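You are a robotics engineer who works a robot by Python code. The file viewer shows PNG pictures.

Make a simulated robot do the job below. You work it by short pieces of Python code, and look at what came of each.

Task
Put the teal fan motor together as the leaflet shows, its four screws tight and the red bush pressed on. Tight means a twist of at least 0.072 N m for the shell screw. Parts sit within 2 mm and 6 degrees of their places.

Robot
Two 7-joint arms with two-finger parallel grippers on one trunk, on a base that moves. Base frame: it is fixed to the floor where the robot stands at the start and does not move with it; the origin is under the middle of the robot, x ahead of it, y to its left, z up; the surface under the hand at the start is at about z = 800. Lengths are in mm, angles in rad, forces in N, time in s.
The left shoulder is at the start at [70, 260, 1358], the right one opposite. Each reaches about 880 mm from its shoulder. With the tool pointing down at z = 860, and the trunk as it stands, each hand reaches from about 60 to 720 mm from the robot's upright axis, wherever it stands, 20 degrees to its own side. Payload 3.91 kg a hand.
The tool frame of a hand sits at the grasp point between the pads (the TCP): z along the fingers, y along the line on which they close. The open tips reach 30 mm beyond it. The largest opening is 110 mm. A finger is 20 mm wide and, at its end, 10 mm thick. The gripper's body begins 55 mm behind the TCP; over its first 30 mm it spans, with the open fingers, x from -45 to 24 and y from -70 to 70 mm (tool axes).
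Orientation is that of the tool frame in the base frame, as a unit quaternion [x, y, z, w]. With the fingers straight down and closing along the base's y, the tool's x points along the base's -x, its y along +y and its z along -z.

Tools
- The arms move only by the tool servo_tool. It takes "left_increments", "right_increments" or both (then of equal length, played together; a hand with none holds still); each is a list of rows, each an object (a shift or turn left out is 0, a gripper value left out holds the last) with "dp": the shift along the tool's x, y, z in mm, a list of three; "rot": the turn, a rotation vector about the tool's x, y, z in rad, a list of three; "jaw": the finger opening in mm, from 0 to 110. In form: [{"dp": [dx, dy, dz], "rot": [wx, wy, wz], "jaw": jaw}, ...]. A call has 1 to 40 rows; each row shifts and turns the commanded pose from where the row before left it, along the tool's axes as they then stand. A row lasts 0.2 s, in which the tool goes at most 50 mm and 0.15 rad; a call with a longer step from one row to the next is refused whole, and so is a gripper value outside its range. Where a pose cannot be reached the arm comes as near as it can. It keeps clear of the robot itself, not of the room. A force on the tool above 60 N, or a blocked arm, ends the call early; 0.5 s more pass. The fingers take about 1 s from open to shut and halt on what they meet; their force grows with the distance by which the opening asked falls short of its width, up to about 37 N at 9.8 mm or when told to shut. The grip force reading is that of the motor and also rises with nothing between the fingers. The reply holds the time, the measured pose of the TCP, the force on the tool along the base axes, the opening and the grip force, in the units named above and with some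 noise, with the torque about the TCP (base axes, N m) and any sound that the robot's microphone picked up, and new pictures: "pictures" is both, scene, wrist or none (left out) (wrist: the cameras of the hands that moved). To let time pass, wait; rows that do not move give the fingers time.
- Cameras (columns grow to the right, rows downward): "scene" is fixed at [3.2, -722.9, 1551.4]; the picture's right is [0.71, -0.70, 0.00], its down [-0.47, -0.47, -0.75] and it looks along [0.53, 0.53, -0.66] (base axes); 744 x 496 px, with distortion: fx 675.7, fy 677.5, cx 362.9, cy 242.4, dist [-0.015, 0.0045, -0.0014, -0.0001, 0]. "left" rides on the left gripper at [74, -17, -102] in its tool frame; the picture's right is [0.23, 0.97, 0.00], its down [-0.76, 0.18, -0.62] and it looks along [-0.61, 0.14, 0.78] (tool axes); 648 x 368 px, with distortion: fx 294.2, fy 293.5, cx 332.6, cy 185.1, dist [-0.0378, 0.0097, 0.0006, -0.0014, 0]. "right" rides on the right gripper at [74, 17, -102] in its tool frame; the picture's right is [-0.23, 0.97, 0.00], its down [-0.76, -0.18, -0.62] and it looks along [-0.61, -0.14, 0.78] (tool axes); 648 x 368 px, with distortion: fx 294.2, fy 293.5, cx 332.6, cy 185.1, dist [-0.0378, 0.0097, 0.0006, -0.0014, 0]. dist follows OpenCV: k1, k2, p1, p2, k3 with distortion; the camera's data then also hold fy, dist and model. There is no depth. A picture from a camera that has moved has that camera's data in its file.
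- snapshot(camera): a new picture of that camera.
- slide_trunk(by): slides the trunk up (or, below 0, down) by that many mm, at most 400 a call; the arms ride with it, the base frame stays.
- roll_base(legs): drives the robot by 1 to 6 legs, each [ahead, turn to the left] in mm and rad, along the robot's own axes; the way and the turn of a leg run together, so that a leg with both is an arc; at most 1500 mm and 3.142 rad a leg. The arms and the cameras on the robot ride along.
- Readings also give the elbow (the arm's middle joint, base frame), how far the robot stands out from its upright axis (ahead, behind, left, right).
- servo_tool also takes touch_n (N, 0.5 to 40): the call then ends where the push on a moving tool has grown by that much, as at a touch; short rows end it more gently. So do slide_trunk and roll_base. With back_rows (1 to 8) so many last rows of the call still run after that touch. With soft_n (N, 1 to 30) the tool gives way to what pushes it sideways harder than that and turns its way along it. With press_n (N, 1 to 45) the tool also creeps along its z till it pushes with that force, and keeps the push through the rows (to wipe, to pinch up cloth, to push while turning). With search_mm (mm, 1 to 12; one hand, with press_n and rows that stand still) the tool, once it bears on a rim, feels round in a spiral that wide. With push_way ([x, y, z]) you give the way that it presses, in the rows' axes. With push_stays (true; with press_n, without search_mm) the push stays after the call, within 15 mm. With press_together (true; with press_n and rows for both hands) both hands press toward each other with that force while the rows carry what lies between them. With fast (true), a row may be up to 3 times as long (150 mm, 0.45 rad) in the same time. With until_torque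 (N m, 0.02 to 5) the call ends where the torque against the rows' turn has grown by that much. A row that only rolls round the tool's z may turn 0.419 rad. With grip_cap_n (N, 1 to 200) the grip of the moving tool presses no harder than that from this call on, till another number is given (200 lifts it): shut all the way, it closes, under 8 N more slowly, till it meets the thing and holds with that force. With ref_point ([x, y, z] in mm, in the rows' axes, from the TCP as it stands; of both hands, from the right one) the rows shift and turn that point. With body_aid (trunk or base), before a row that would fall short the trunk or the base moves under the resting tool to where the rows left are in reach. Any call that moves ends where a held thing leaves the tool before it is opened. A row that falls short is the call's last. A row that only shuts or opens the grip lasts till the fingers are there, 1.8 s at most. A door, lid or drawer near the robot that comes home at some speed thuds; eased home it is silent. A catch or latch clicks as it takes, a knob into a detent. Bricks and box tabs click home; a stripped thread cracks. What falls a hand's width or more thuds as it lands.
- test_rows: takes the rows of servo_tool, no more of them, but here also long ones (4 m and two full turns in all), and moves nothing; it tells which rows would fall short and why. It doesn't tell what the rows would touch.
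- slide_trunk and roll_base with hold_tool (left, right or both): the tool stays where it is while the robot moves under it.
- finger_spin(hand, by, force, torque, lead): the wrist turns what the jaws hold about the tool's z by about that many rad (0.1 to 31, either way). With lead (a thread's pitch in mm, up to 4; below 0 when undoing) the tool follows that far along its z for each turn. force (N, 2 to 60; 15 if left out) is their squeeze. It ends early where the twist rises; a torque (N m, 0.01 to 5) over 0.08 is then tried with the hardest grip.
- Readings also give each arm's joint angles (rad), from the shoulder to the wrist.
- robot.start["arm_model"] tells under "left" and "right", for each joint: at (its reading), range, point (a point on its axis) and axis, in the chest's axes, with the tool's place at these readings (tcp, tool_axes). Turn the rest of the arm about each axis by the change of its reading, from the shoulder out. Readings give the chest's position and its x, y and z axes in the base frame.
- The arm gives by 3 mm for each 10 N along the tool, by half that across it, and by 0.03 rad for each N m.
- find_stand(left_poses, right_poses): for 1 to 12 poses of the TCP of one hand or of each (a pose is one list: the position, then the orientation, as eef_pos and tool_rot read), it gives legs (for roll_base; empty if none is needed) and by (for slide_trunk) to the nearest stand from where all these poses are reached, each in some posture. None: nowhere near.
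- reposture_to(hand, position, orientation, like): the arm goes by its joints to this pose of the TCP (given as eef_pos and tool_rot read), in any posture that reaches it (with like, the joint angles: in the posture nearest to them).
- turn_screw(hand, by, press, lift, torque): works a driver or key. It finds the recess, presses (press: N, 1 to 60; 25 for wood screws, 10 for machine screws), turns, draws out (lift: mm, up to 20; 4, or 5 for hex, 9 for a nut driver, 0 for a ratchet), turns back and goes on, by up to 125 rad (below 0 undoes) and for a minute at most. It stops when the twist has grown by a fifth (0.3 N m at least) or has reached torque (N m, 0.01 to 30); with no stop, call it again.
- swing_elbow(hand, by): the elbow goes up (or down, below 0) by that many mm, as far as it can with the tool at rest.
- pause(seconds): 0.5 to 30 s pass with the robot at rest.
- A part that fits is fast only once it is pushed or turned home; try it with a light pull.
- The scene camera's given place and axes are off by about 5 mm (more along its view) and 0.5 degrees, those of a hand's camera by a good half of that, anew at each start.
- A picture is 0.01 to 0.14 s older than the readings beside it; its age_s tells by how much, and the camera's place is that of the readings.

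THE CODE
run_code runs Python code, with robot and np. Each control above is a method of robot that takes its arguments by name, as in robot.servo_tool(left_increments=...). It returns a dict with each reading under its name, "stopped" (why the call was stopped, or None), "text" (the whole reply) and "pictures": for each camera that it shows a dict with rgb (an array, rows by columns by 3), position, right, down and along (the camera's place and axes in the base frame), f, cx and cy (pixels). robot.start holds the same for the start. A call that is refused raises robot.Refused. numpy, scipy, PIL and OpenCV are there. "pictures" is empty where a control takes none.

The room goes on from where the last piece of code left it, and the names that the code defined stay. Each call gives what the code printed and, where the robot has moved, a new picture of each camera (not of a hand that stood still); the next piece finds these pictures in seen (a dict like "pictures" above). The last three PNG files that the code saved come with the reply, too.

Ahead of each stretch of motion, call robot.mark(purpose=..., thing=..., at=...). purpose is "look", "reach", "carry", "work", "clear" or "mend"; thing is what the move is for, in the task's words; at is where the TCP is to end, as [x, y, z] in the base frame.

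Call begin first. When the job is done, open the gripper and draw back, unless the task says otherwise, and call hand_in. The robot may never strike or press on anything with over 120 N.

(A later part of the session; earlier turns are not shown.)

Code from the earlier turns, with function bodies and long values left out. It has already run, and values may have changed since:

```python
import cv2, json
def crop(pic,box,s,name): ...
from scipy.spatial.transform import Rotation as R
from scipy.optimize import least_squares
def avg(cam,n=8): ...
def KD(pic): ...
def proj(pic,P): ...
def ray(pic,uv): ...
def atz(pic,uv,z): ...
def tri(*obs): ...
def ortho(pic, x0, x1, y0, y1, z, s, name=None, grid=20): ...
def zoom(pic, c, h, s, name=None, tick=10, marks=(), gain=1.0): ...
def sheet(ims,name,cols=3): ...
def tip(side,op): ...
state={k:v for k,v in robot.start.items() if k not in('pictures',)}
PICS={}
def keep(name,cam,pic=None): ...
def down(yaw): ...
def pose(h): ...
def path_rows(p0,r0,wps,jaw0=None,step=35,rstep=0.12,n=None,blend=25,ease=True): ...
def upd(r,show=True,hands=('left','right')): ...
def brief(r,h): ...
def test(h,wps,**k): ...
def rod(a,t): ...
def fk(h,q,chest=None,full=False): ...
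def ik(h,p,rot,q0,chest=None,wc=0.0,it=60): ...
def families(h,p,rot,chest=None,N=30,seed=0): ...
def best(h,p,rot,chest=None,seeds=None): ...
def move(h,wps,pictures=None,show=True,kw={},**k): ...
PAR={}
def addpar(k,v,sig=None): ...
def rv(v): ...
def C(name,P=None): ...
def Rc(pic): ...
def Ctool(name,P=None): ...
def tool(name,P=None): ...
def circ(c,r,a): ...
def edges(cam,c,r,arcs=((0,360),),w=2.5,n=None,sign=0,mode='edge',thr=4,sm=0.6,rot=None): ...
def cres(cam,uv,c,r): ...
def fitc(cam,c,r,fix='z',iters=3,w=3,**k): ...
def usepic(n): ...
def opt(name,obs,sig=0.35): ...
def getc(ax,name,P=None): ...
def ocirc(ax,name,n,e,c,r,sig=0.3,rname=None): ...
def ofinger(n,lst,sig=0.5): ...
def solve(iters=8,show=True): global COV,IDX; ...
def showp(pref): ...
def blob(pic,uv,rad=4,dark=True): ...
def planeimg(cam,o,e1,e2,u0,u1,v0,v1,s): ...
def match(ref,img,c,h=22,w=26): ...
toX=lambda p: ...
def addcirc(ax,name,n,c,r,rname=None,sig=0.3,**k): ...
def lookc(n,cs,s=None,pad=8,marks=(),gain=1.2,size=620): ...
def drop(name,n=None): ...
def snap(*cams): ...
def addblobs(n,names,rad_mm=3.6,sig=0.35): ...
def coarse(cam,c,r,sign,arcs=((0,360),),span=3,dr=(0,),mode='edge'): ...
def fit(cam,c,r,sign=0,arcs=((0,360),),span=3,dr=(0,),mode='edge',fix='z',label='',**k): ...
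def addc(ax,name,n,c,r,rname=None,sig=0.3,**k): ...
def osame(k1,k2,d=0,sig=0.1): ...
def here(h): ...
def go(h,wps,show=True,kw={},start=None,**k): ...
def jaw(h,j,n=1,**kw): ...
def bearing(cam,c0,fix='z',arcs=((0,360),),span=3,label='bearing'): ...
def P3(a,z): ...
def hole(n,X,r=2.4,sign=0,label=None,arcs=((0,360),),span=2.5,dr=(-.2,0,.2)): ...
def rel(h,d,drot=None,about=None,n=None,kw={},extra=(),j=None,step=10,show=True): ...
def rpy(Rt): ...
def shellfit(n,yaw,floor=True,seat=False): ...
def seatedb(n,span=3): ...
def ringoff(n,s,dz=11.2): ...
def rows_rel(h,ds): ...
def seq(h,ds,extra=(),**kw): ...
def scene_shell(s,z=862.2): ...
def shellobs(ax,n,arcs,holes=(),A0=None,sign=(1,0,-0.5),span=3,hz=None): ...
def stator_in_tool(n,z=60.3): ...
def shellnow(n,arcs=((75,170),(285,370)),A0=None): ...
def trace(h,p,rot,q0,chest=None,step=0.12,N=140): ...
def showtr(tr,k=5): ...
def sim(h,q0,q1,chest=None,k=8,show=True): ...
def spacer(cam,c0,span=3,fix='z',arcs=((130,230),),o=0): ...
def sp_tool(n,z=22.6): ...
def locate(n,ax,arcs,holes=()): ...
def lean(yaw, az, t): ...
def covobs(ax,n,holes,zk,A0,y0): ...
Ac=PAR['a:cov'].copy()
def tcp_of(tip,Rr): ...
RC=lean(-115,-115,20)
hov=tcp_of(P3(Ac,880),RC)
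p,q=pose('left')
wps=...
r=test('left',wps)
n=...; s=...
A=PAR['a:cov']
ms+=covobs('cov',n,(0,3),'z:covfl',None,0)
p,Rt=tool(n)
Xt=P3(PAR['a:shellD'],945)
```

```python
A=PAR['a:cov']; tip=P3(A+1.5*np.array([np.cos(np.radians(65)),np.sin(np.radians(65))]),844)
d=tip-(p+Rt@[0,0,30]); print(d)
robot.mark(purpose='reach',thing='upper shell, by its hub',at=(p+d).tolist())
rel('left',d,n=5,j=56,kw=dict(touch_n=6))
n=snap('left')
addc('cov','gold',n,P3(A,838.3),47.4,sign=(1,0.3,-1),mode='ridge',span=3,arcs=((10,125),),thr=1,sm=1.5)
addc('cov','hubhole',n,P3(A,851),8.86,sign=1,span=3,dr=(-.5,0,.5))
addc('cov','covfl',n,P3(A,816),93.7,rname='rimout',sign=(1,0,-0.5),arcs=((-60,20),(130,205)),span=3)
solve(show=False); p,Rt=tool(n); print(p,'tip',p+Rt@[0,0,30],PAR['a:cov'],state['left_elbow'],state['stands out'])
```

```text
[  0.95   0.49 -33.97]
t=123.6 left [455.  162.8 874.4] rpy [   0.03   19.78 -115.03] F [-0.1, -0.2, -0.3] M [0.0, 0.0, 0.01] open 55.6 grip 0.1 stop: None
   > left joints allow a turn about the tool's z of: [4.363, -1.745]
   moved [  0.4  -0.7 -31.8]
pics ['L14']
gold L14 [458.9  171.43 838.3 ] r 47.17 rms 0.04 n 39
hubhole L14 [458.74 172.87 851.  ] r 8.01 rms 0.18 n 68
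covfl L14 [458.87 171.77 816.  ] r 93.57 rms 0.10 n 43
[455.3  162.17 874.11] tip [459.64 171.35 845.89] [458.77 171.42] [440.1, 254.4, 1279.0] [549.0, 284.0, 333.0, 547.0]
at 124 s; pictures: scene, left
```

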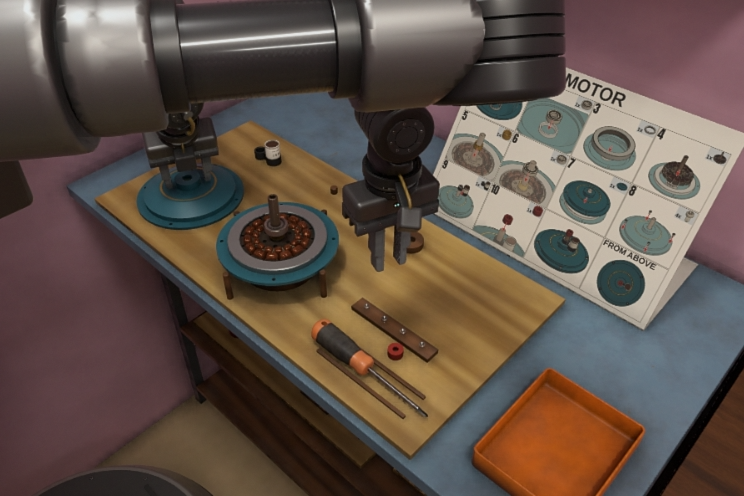

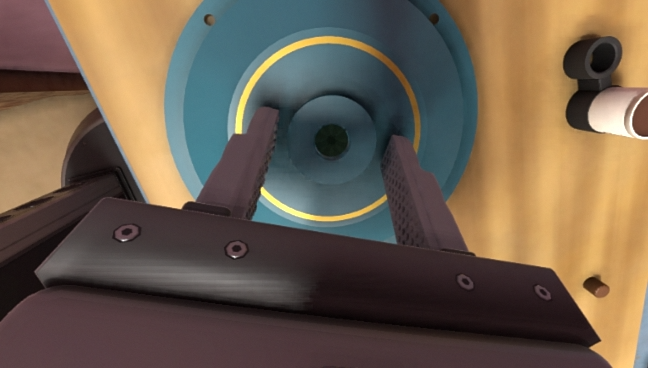

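```python
drop('hubhole',n)
r=robot.servo_tool(left_increments=rows_rel('left',[(-0.5,1.0,-2.8)])+[{},{'jaw':0}]); brief(r,'left')
n0=snap('left'); p,Rt=tool(n0); print('tip',p+Rt@[0,0,30])
COVM=dict(zf=0,zg=PAR['z:gold'][0]-PAR['z:covfl'][0],zh=PAR['z:hub'][0]-PAR['z:covfl'][0])
def cover_pose(cam,c0,R0,holes=(0,3),arcs_rim=((-75,-20),(-20,0),(130,200)),arcs_gold=((-25,120),(150,260)),show=True,free_tilt=True):
    """cover frame: origin flange top centre, hole i at angle -i*90deg; arcs in that frame"""
    c=np.array(c0,float); Rm=np.array(R0,float)
    def lc(c,Rm):
        o=dict(cam); Rn=Rc(cam)@Rm; o.update(position=Rm.T@(cam['position']-c),Rm=Rn,right=Rn[0],down=Rn[1],along=Rn[2]); return o
    for it in range(3):
        L=lc(c,Rm); obs=[]
        for z,r,k in[(0,93.8,dict(sign=(1,0,-0.5),arcs=arcs_rim)),(COVM['zg'],47.34,dict(sign=(1,0.3,-1),mode='ridge',arcs=arcs_gold,sm=1.5,thr=1)),(COVM['zh'],22.16,dict(sign=0,arcs=((-20,90),),thr=1.5))]:
            if not k['arcs']: continue
            if it==0: c1,r1=coarse(L,[0,0,z],r,k['sign'],k['arcs'],3,(0,),k.get('mode','edge'))
            else: c1=np.array([0,0,z])
            e=edges(L,c1,r,w=2.5,**k)
            if len(e)>3: obs.append((e,z,r))
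        hs=[]
        for i in holes:
            X=85.96*np.array([np.cos(-i*np.pi/2),np.sin(-i*np.pi/2),0])
            c1,r1,e=fit(L,X,2.77,sign=0,span=3 if it==0 else 1,thr=2,label=None,fix='zr'); hs.append((X,proj(L,c1),e))
        def un(x): return c+x[:3],Rm@rv(x[3:]*([1,1,1] if free_tilt else [0,0,1]))
        def f(x):
            L=lc(*un(x)); return np.concatenate([cres(L,e,np.array([0,0,z]),r) for e,z,r in obs]+[3*(proj(L,X)-uv) for X,uv,e in hs]+[x[3:]*1e-3])
        s=least_squares(f,np.zeros(6),loss='soft_l1',f_scale=0.25,x_scale=[1,1,1,.01,.01,.01]); c,Rm=un(s.x)
    if show: print('cover',c,'rpy',R.from_matrix(Rm).as_euler('xyz',degrees=True),'rms %.2f'%np.sqrt(np.mean(s.fun**2)),len(s.fun))
    return c,Rm,[o[0] for o in obs]+[h[2] for h in hs]
c0=P3(PAR['a:cov'],PAR['z:covfl'][0]); Rz0=rv([0,0,PAR['y:cov'][0]])
c,Rm,ms=cover_pose(C(n0),c0,Rz0,arcs_rim=((-90,-12),(100,170)),arcs_gold=((-30,95),(185,250)))
cT=Rt.T@(c-p); RT=Rt.T@Rm; print('in tool',cT)
robot.mark(purpose='carry',thing='upper shell onto the motor',at=[448,-75,1020])
rel('left',(0,0,22),n=4,extra=[{}])
n=snap('left'); p,Rt=tool(n)
c,Rm,ms=cover_pose(C(n),p+Rt@cT,Rt@RT,arcs_rim=((-90,-12),(100,170)),arcs_gold=((-30,95),(185,250)))
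print('in tool',Rt.T@(c-p),'turned in hand',np.degrees(R.from_matrix(RT.T@Rt.T@Rm).as_rotvec()))
sheet([zoom(PICS[n],(323,118),(170,120),4.5,gain=1.4,marks=ms,tick=20)],'a.png',1)
```

```text
t=125.1 left [454.  163.6 870.8] rpy [   0.3    19.75 -114.99] F [-0.1, 1.2, 0.8] M [0.02, -0.04, 0.06] open 43.6 grip 37.0 stop: None
   > left joints allow a turn about the tool's z of: [4.363, -1.745]
pics ['L15']
tip [459.83 172.48 843.44]
cover [459.34 171.04 817.13] rpy [ 0.19 -0.03 33.57] rms 0.30 154
in tool [-10.33   0.08  54.24]
t=126.3 left [455.3 163.1 891.6] rpy [   0.13   19.72 -115.02] F [0.8, -0.9, -3.4] M [-0.03, -0.01, -0.01] open 43.6 grip 36.9 stop: None
   > left joints allow a turn about the tool's z of: [4.363, -1.745]
   moved [ 1.3 -0.5 20.8]
pics ['L16']
cover [459.27 171.68 837.33] rpy [ 0.17  0.04 33.68] rms 0.24 153
in tool [-10.34   0.06  54.27] turned in hand [-0.01 -0.01  0.03]
at 126 s; pictures: scene, left, a.png
```

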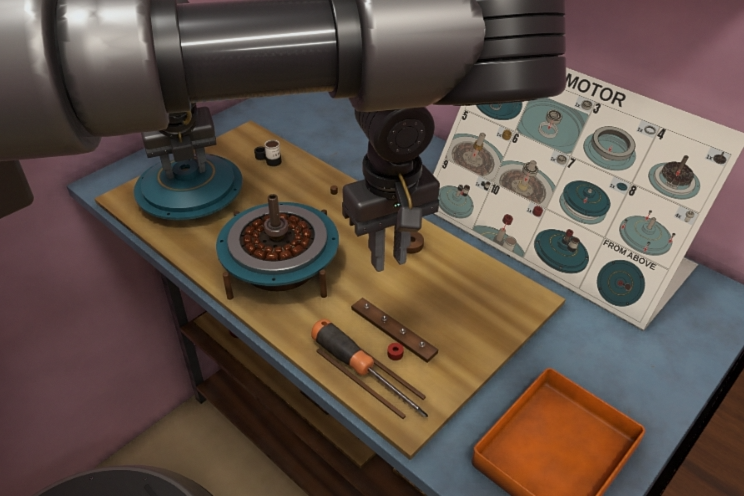

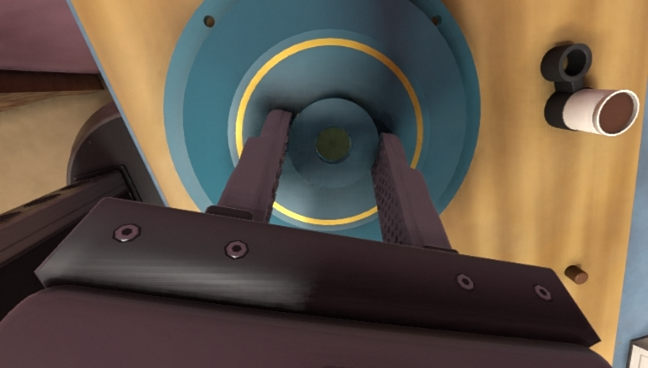

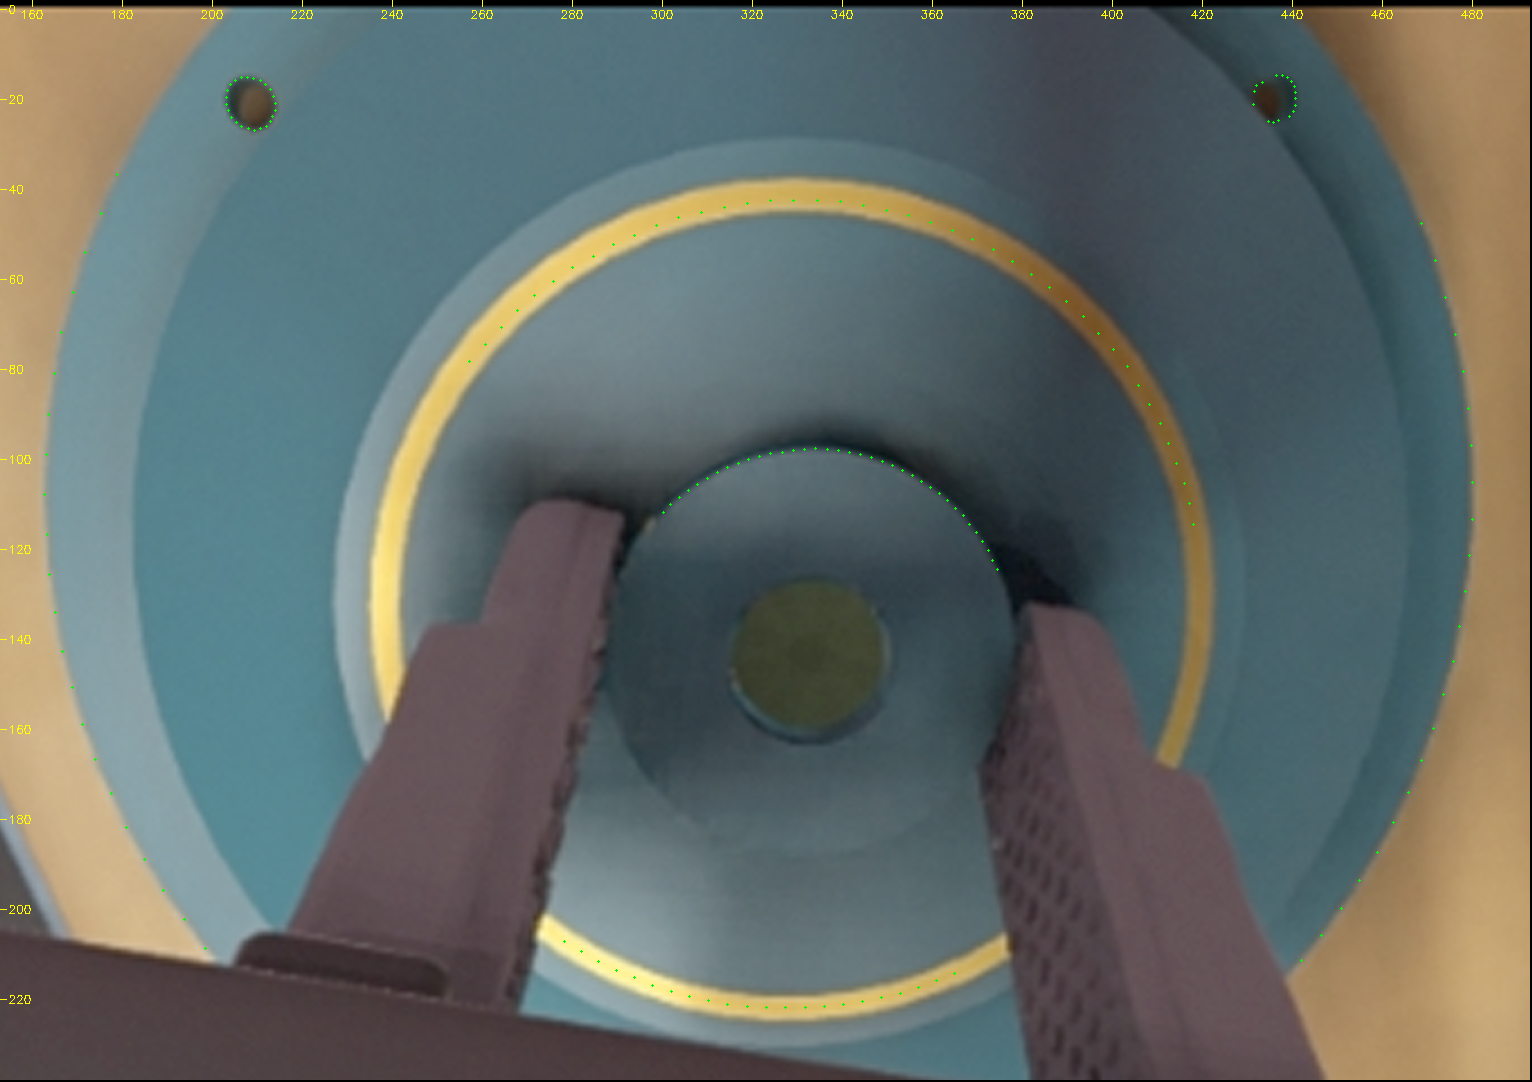

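```python
cT=Rt.T@(c-p); RT=Rt.T@Rm
def cov_wp(cc,yaw):
    Rtool=rv([0,0,np.radians(yaw)])@RT.T; return (np.array(cc,float)-Rtool@cT,R.from_matrix(Rtool))
YS=46.76-90; A=PAR['a:shellD']
wps=[cov_wp((459,155,920),30),cov_wp((459,60,962),5),cov_wp((A[0],A[1],962),YS),cov_wp((A[0],A[1],924),YS)]
r=test('left',wps+[cov_wp((A[0],A[1],866),YS)],step=26)
if 'fall short' not in r['text']:
    go('left',wps,start=(p,R.from_matrix(Rt)),step=26,rstep=0.1,blend=12)
    print(state['left_joint angles'],state['left_elbow'],state['stands out'])
    n,s=snap('left','scene')
```

```text
20 every row is in reach
t=130.9 left [449.6 -76.6 980. ] rpy [  0.21  19.59 168.38] F [-0.1, -0.1, -3.6] M [0.07, 0.05, 0.0] open 43.6 grip 37.1 stop: None
   > left joints allow a turn about the tool's z of: [3.316, -2.967]
   cam-tool [452.28 -75.93 978.32] rpy [  0.37  19.61 168.28] err [ 1.27 -0.13 -0.26]
[1.573, -0.253, -2.044, 1.651, -1.136, -0.374, 0.129] [427.2, 140.2, 1343.9] [550.0, 284.0, 329.0, 547.0]
pics ['L17', 'S29']
at 131 s; pictures: scene, left
```

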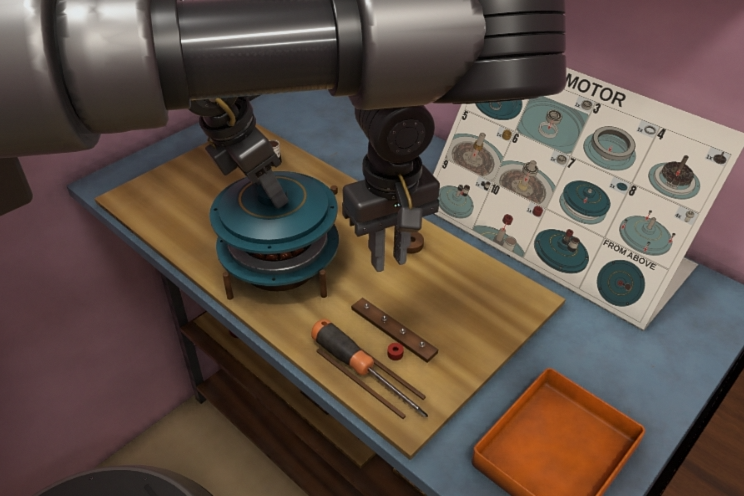

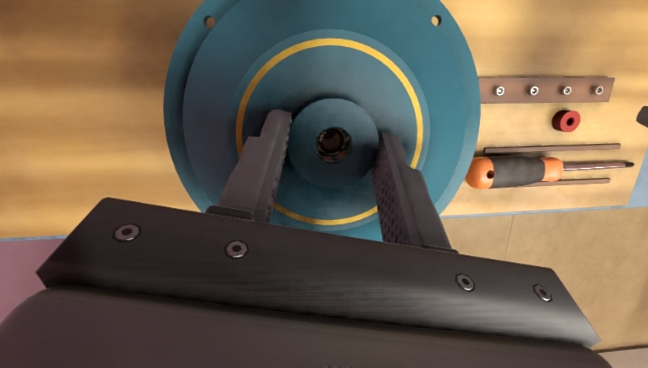

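```python
p,Rt=tool(n)
c,Rm,ms=cover_pose(C(n),p+Rt@cT,Rt@RT,arcs_rim=((-75,-12),(100,170)),arcs_gold=((-30,95),(185,250)))
print('in tool',Rt.T@(c-p),'turned in hand',np.degrees(R.from_matrix(RT.T@Rt.T@Rm).as_rotvec()))
Xt=P3(PAR['a:shellD'],945)
sheet([zoom(PICS[n],(333,144),25,16,gain=2.2,marks=[proj(C(n),circ(Xt,7.5,np.linspace(0,6.28,30)))]),zoom(PICS[s],(276,235),(70,62),6.4,gain=1.4)],'a.png',2)
sheet([zoom(PICS[n],(550,105),(70,35),8,gain=1.3),zoom(PICS['R24'],(338,60),(60,55),5,gain=1.3),zoom(PICS['L4'],(180,180),(60,35),8,gain=1.3),zoom(PICS['S19'],(396,330),(45,35),8,gain=1.3)],'b.png',2)
```

```text
cover [460.45 -77.97 923.72] rpy [ -0.17  -0.04 -43.2 ] rms 0.33 151
in tool [-10.4   -0.01  54.26] turned in hand [-0.13 -0.07 -0.04]
at 131 s; pictures: a.png
```

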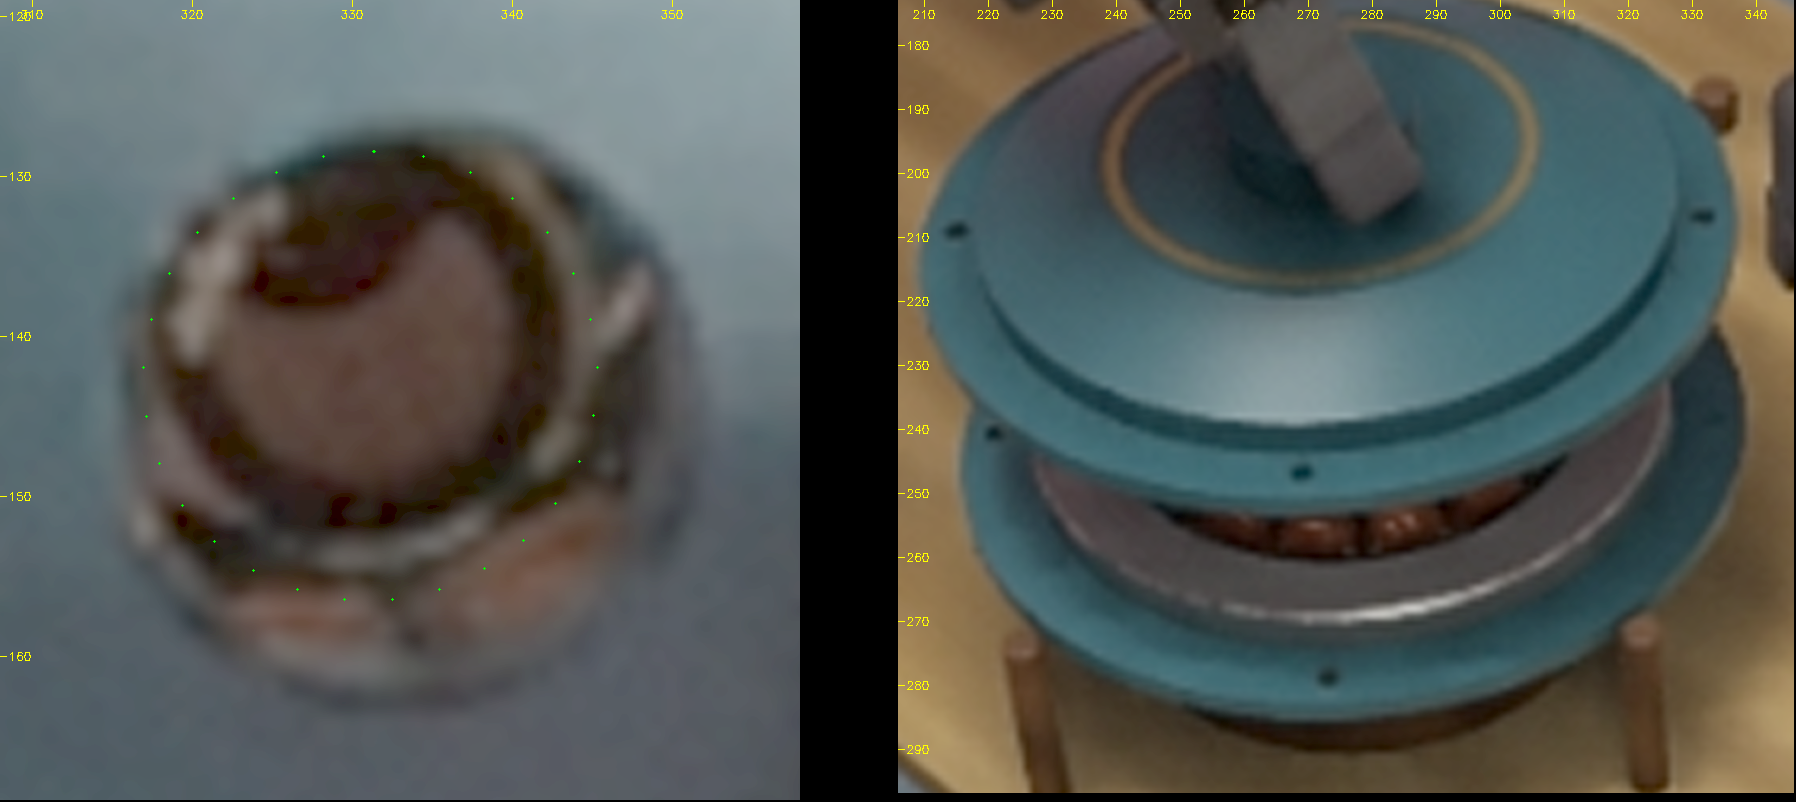

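```python
def scene_holes(s,c,yaw,idx,rad=2.8,fixz=False):
    cam=C(s); Xs=lambda x:np.array([x[:3]+85.96*np.array([np.cos(x[3]-i*np.pi/2),np.sin(x[3]-i*np.pi/2),0]) for i in idx])
    x0=np.r_[c,np.radians(yaw)]; uv=np.array([blob(PICS[s],u,rad) for u in proj(cam,Xs(x0))])
    sol=least_squares(lambda x:np.r_[(proj(cam,Xs(x))-uv).ravel(),(x[2]-c[2])*(10 if fixz else 0.1)],x0)
    print('scene holes',s,sol.x[:3],'yaw %.2f'%np.degrees(sol.x[3]),'res',sol.fun.round(2)); return sol.x
scene_holes(s,c,46.8,(1,2,3)); scene_holes('S28',P3(PAR['a:shellD'],861.7),46.8,(1,2,3))
c2,r2,e=fit(C(n),Xt,6.8,sign=1,mode='ridge',arcs=((130,330),),span=2,dr=(-.3,0,.3),thr=1,label='shaft end in hand picture')
print('offset',c[:2]-c2[:2])
```

```text
scene holes S29 [459.48 -77.23 923.21] yaw 46.89 res [-0.04  0.01  0.07  0.1  -0.03 -0.12 -0.05]
scene holes S28 [459.2  -77.75 861.42] yaw 46.83 res [ 0.01 -0.01 -0.    0.01 -0.01 -0.01 -0.03]
shaft end in hand picture [460.53 -77.69 945.  ] r 7.21 rms 0.17 n 30
offset [-0.08 -0.28]
at 131 s; pictures: none, as the robot has not moved
```

```python
seq('left',[(-0.1,0.1,-3)]+[(0,0,-2.5)]*6+[(0,0,-4)]*6+[(0,0,-2.2)]*9,touch_n=7)
n,s=snap('left','scene'); p,Rt=tool(n)
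c,Rm,ms=cover_pose(C(n),p+Rt@cT,Rt@RT,arcs_rim=(),arcs_gold=((-30,95),(185,250)))
print('in tool',Rt.T@(c-p),'turned in hand',np.degrees(R.from_matrix(RT.T@Rt.T@Rm).as_rotvec()))
x=scene_holes(s,c,46.8,(1,2,3))
sheet([zoom(PICS[s],(276,235),(70,62),6.4,gain=1.4),zoom(PICS[n],(208,22),15,13,gain=1.5),zoom(PICS[n],(436,22),15,13,gain=1.5)],'a.png',2)
```

```text
t=135.9 left [451.7 -76.7 922. ] rpy [  0.21  19.59 168.38] F [-1.0, -0.4, -3.1] M [0.03, 0.09, -0.02] open 43.6 grip 36.9 stop: stopped in row 22 (left hand): the force on the tool changed by as much as was asked; the commanded pose now lies on the row's line, as far along as the tool got
   > left joints allow a turn about the tool's z of: [3.142, -3.142]
   > stopped in row 22 (left hand): the force on the tool changed by as much as was asked; the commanded pose now lies on the row's line, as far along as the tool got
   moved [  2.1  -0.1 -58. ]
pics ['L18', 'S30']
cover [461.19 -77.72 867.65] rpy [ -0.07  -0.15 -43.18] rms 0.40 108
in tool [-10.35   0.04  54.26] turned in hand [-0.25 -0.28  0.03]
scene holes S30 [460.04 -77.79 866.14] yaw 46.86 res [ 0.11  0.05  0.01 -0.06 -0.12  0.   -0.15]
at 136 s; pictures: scene, left, a.png
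```

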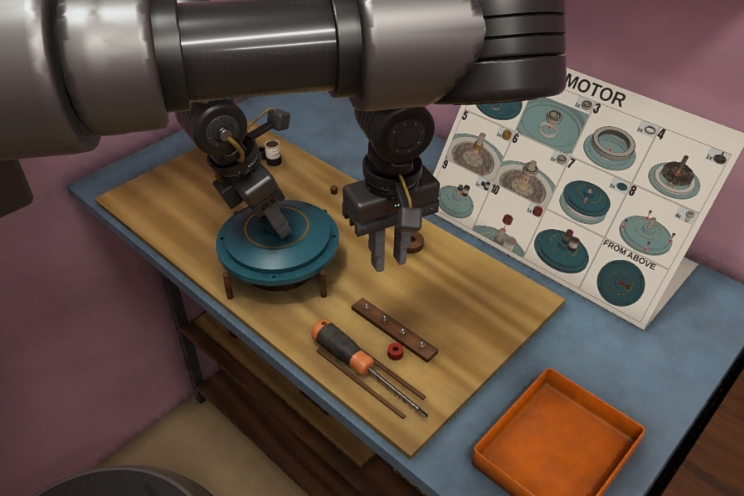

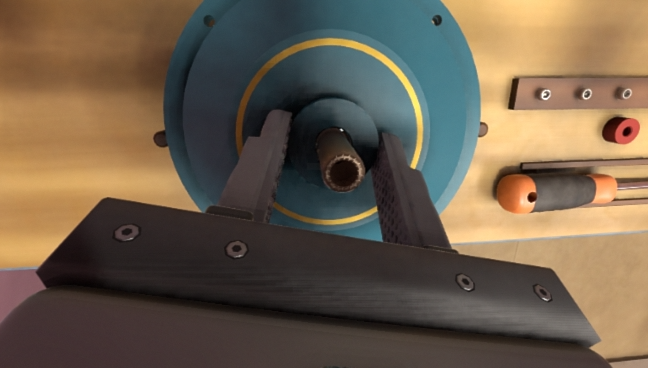

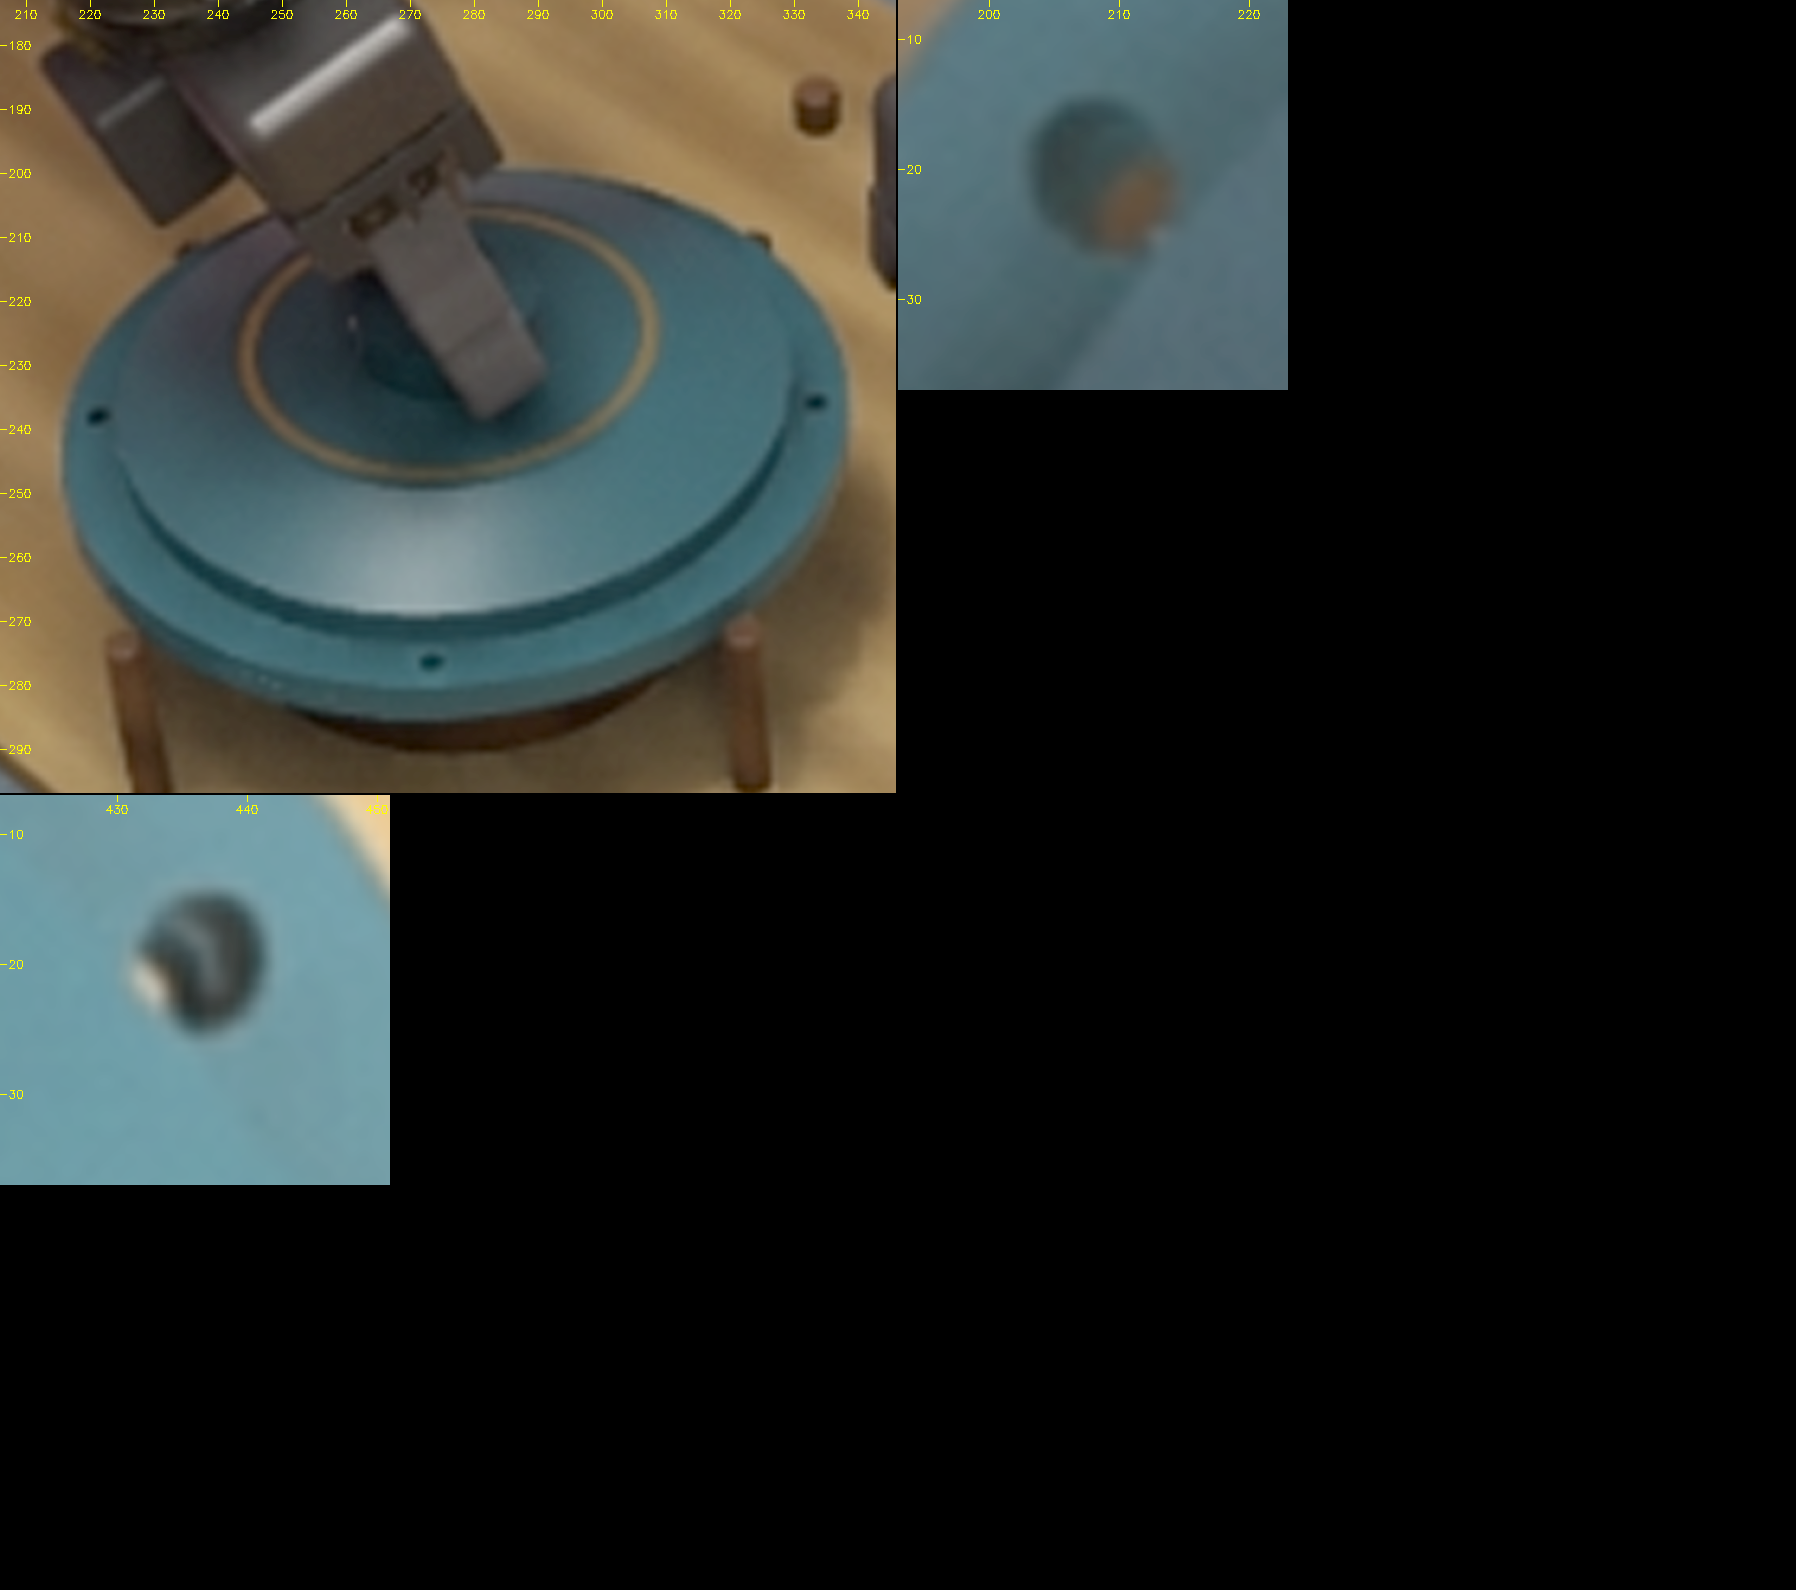

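```python
c,Rm,ms=cover_pose(C(n),p+Rt@cT,Rt@RT,arcs_rim=((-75,-22),(105,150)),arcs_gold=((-30,95),(185,250)),free_tilt=False)
cam=C(n); ims=[]; a=np.linspace(0,6.28,28)
for i in(0,3):
    X=c+Rm@(85.96*np.array([np.cos(-i*np.pi/2),np.sin(-i*np.pi/2),0]))
    im=zoom(PICS[n],proj(cam,X),10,30,gain=1.5)
    uv0=proj(cam,X)
    for dz,col in((0,(0,255,0)),(5,(255,255,0)),(10,(255,0,0))):
        for u in proj(cam,circ(X-[0,0,dz],2.77,a)): cv2.circle(im,tuple(np.round((u-uv0+10)*30).astype(int).tolist()),2,col,-1)
    ims.append(im)
sheet(ims,'a.png',2)
for k in('S28',s):
    fit(C(k),P3(PAR['a:shellD'],856.6),93.8,sign=0,arcs=((-160,-110),),span=1.5,fix='zr',label='lower edge near '+k)
    fit(C(k),P3(PAR['a:shellD'],856.6),93.8,sign=(1,0,-.5),arcs=((-75,-50),(150,170)),span=1.5,fix='zr',label='lower edge sides '+k)
```

```text
cover [461.18 -77.68 867.68] rpy [  0.18   0.13 -43.39] rms 0.40 141
lower edge near S28 [459.19 -78.43 856.6 ] r 93.80 rms 0.12 n 14
lower edge sides S28 [460.01 -76.23 856.6 ] r 93.80 rms 0.35 n 16
lower edge near S30 [459.19 -78.51 856.6 ] r 93.80 rms 0.12 n 17
lower edge sides S30 [461.09 -74.39 856.6 ] r 93.80 rms 0.21 n 15
at 136 s; pictures: a.png
```

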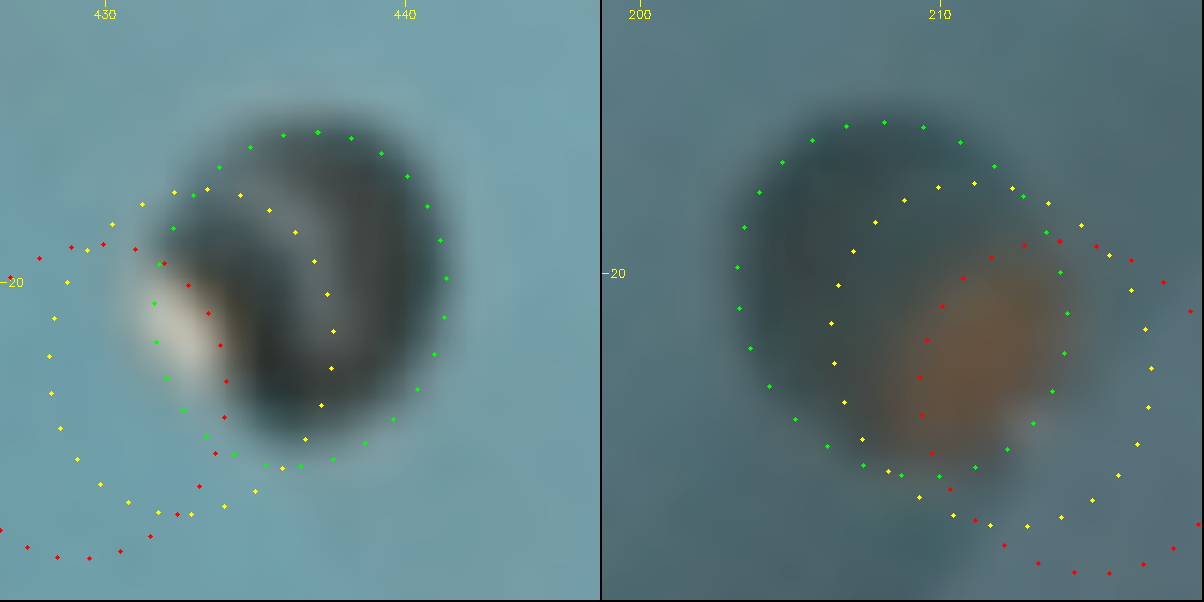

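```python
robot.mark(purpose='work',thing='upper shell, seated on the lower one',at=[451.2,-76.7,922])
seq('left',[(-0.6,0,-1.5),(0,0,-1.5)],extra=[{}])
robot.mark(purpose='clear',thing='upper shell',at=[620,110,1080])
r=robot.servo_tool(left_increments=[{'jaw':58},{'jaw':58}]); brief(r,'left')
n,s=snap('left','scene'); p,Rt=tool(n)
c,Rm,ms=cover_pose(C(n),p+Rt@cT,Rt@RT,arcs_rim=((-75,-22),(105,150)),arcs_gold=((-30,95),(185,250)),free_tilt=False)
x=scene_holes(s,c,46.8,(1,2,3))
def holeviews(n,c,Rm,idx,name='a.png'):
    cam=C(n); ims=[]; a=np.linspace(0,6.28,28)
    for i in idx:
        X=c+Rm@(85.96*np.array([np.cos(-i*np.pi/2),np.sin(-i*np.pi/2),0])); uv0=proj(cam,X); im=zoom(PICS[n],uv0,10,30,gain=1.5)
        for dz,col in((0,(0,255,0)),(5,(255,255,0)),(10,(255,0,0))):
            for u in proj(cam,circ(X-[0,0,dz],2.77,a)): cv2.circle(im,tuple(np.round((u-uv0+10)*30).astype(int).tolist()),2,col,-1)
        ims.append(im)
    sheet(ims,name,2)
holeviews(n,c,Rm,(0,3))
for P_ in[(540,20,1030),(620,110,1080),(620,110,1150)]:
    b=best('left',P_,down(-120),None,[[1.6,0,-1.94,1.3,-1.2,.1,1.0]]); print(P_,b[0],b[2].round())
```

```text
t=136.8 left [451.4 -76.7 921.4] rpy [  0.07  19.8  168.36] F [-0.5, 1.6, 5.9] M [-0.01, -0.02, 0.01] open 43.6 grip 36.9 stop: None
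   > left joints allow a turn about the tool's z of: [3.142, -3.142]
   moved [-0.3  0.  -0.6]
t=138.0 left [451.8 -77.1 921.4] rpy [  0.06  19.69 168.24] F [0.9, -0.1, 1.4] M [0.03, -0.01, -0.03] open 57.4 grip 0.0 stop: None
   > left joints allow a turn about the tool's z of: [3.142, -3.142]
pics ['L19', 'S31']
cover [459.02 -78.44 867.19] rpy [  0.2    0.08 -43.36] rms 0.46 141
scene holes S31 [459.91 -77.52 865.68] yaw 46.81 res [ 0.13 -0.02 -0.05 -0.03 -0.07  0.04 -0.15]
(540, 20, 1030) [ 1.71 -0.04 -2.06  1.39 -1.11  0.22  0.93] [ 446.  218. 1390.]
(620, 110, 1080) [ 1.79  0.07 -2.14  1.19 -1.13  0.4   0.62] [ 444.  261. 1421.]
(620, 110, 1150) [ 1.94  0.06 -2.19  1.23 -1.13  0.54  0.65] [ 430.  258. 1476.]
at 138 s; pictures: scene, left, a.png
```

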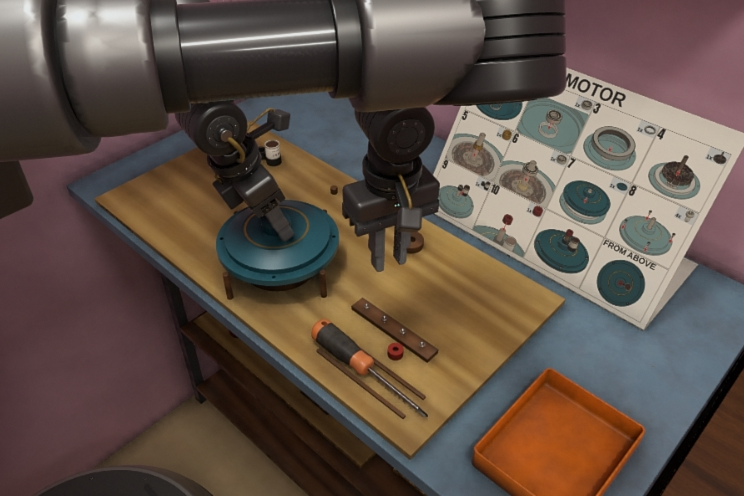

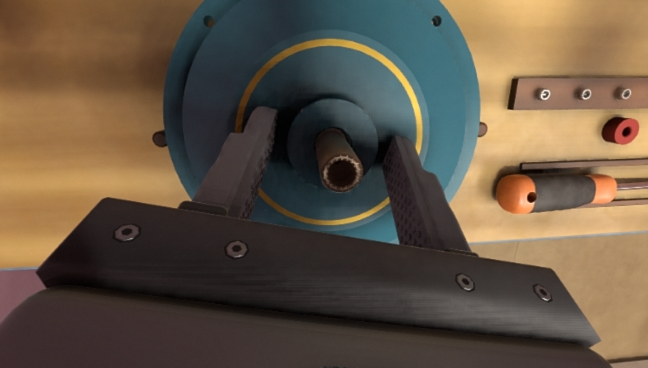

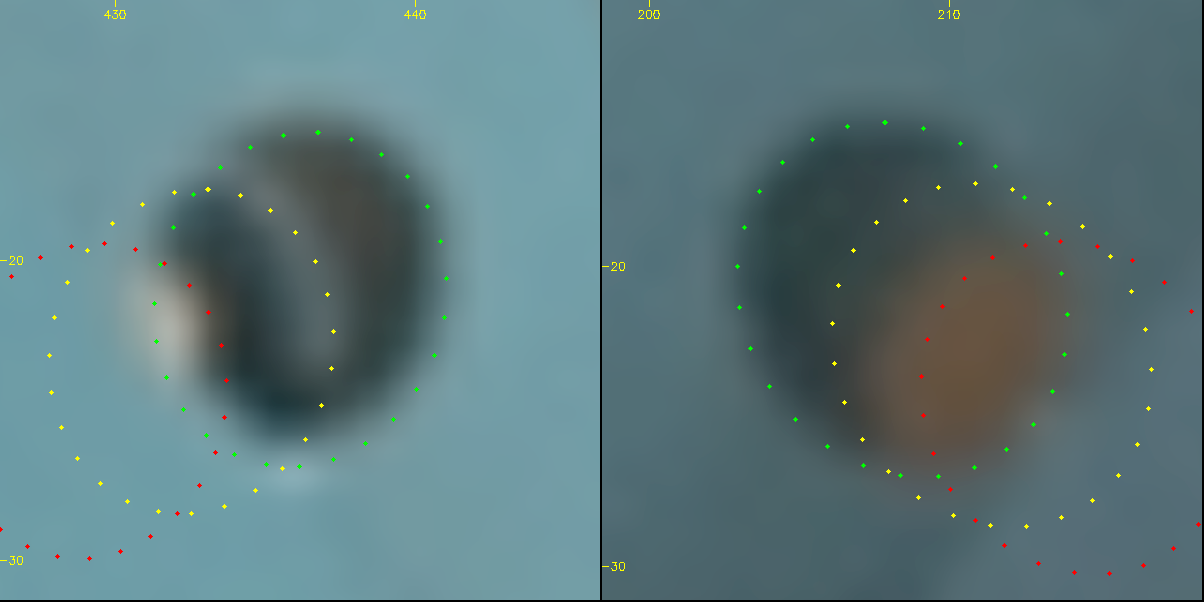

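```python
p,q=pose('left')
wps=[(p+[-3,1,75],q,58),((540,20,1050),down(-150),58),((620,110,1100),down(-120),58)]
r=test('left',wps)
if 'fall short' not in r['text']:
    go('left',wps,start=(p,q),step=38,blend=20)
    print(state['left_joint angles'],state['left_elbow'],state['stands out'])
    n,s=snap('left','scene')
sheet([zoom(PICS['L19'],(578,108),(70,45),6,gain=1.3),zoom(PICS['R24'],(338,60),(60,55),5,gain=1.3),zoom(PICS['L17'],(550,103),(70,35),6,gain=1.3),zoom(PICS['L4'],(180,180),(60,35),7,gain=1.3)],'b.png',2)
```

```text
16 every row is in reach
t=141.6 left [ 617.8  111.7 1097.9] rpy [   0.03   -0.41 -120.25] F [0.0, -0.2, -0.1] M [0.02, -0.03, -0.01] open 57.4 grip 0.1 stop: None
   > left joints allow a turn about the tool's z of: [3.84, -2.443]
   cam-tool [ 618.96  111.67 1098.05] rpy [  -0.05   -0.38 -120.26] err [-1.04  1.67 -1.95]
[1.768, 0.101, -2.002, 1.164, -1.264, 0.347, 0.545] [446.7, 268.3, 1416.5] [680.0, 284.0, 351.0, 547.0]
pics ['L20', 'S32']
at 142 s; pictures: scene, left, b.png
```

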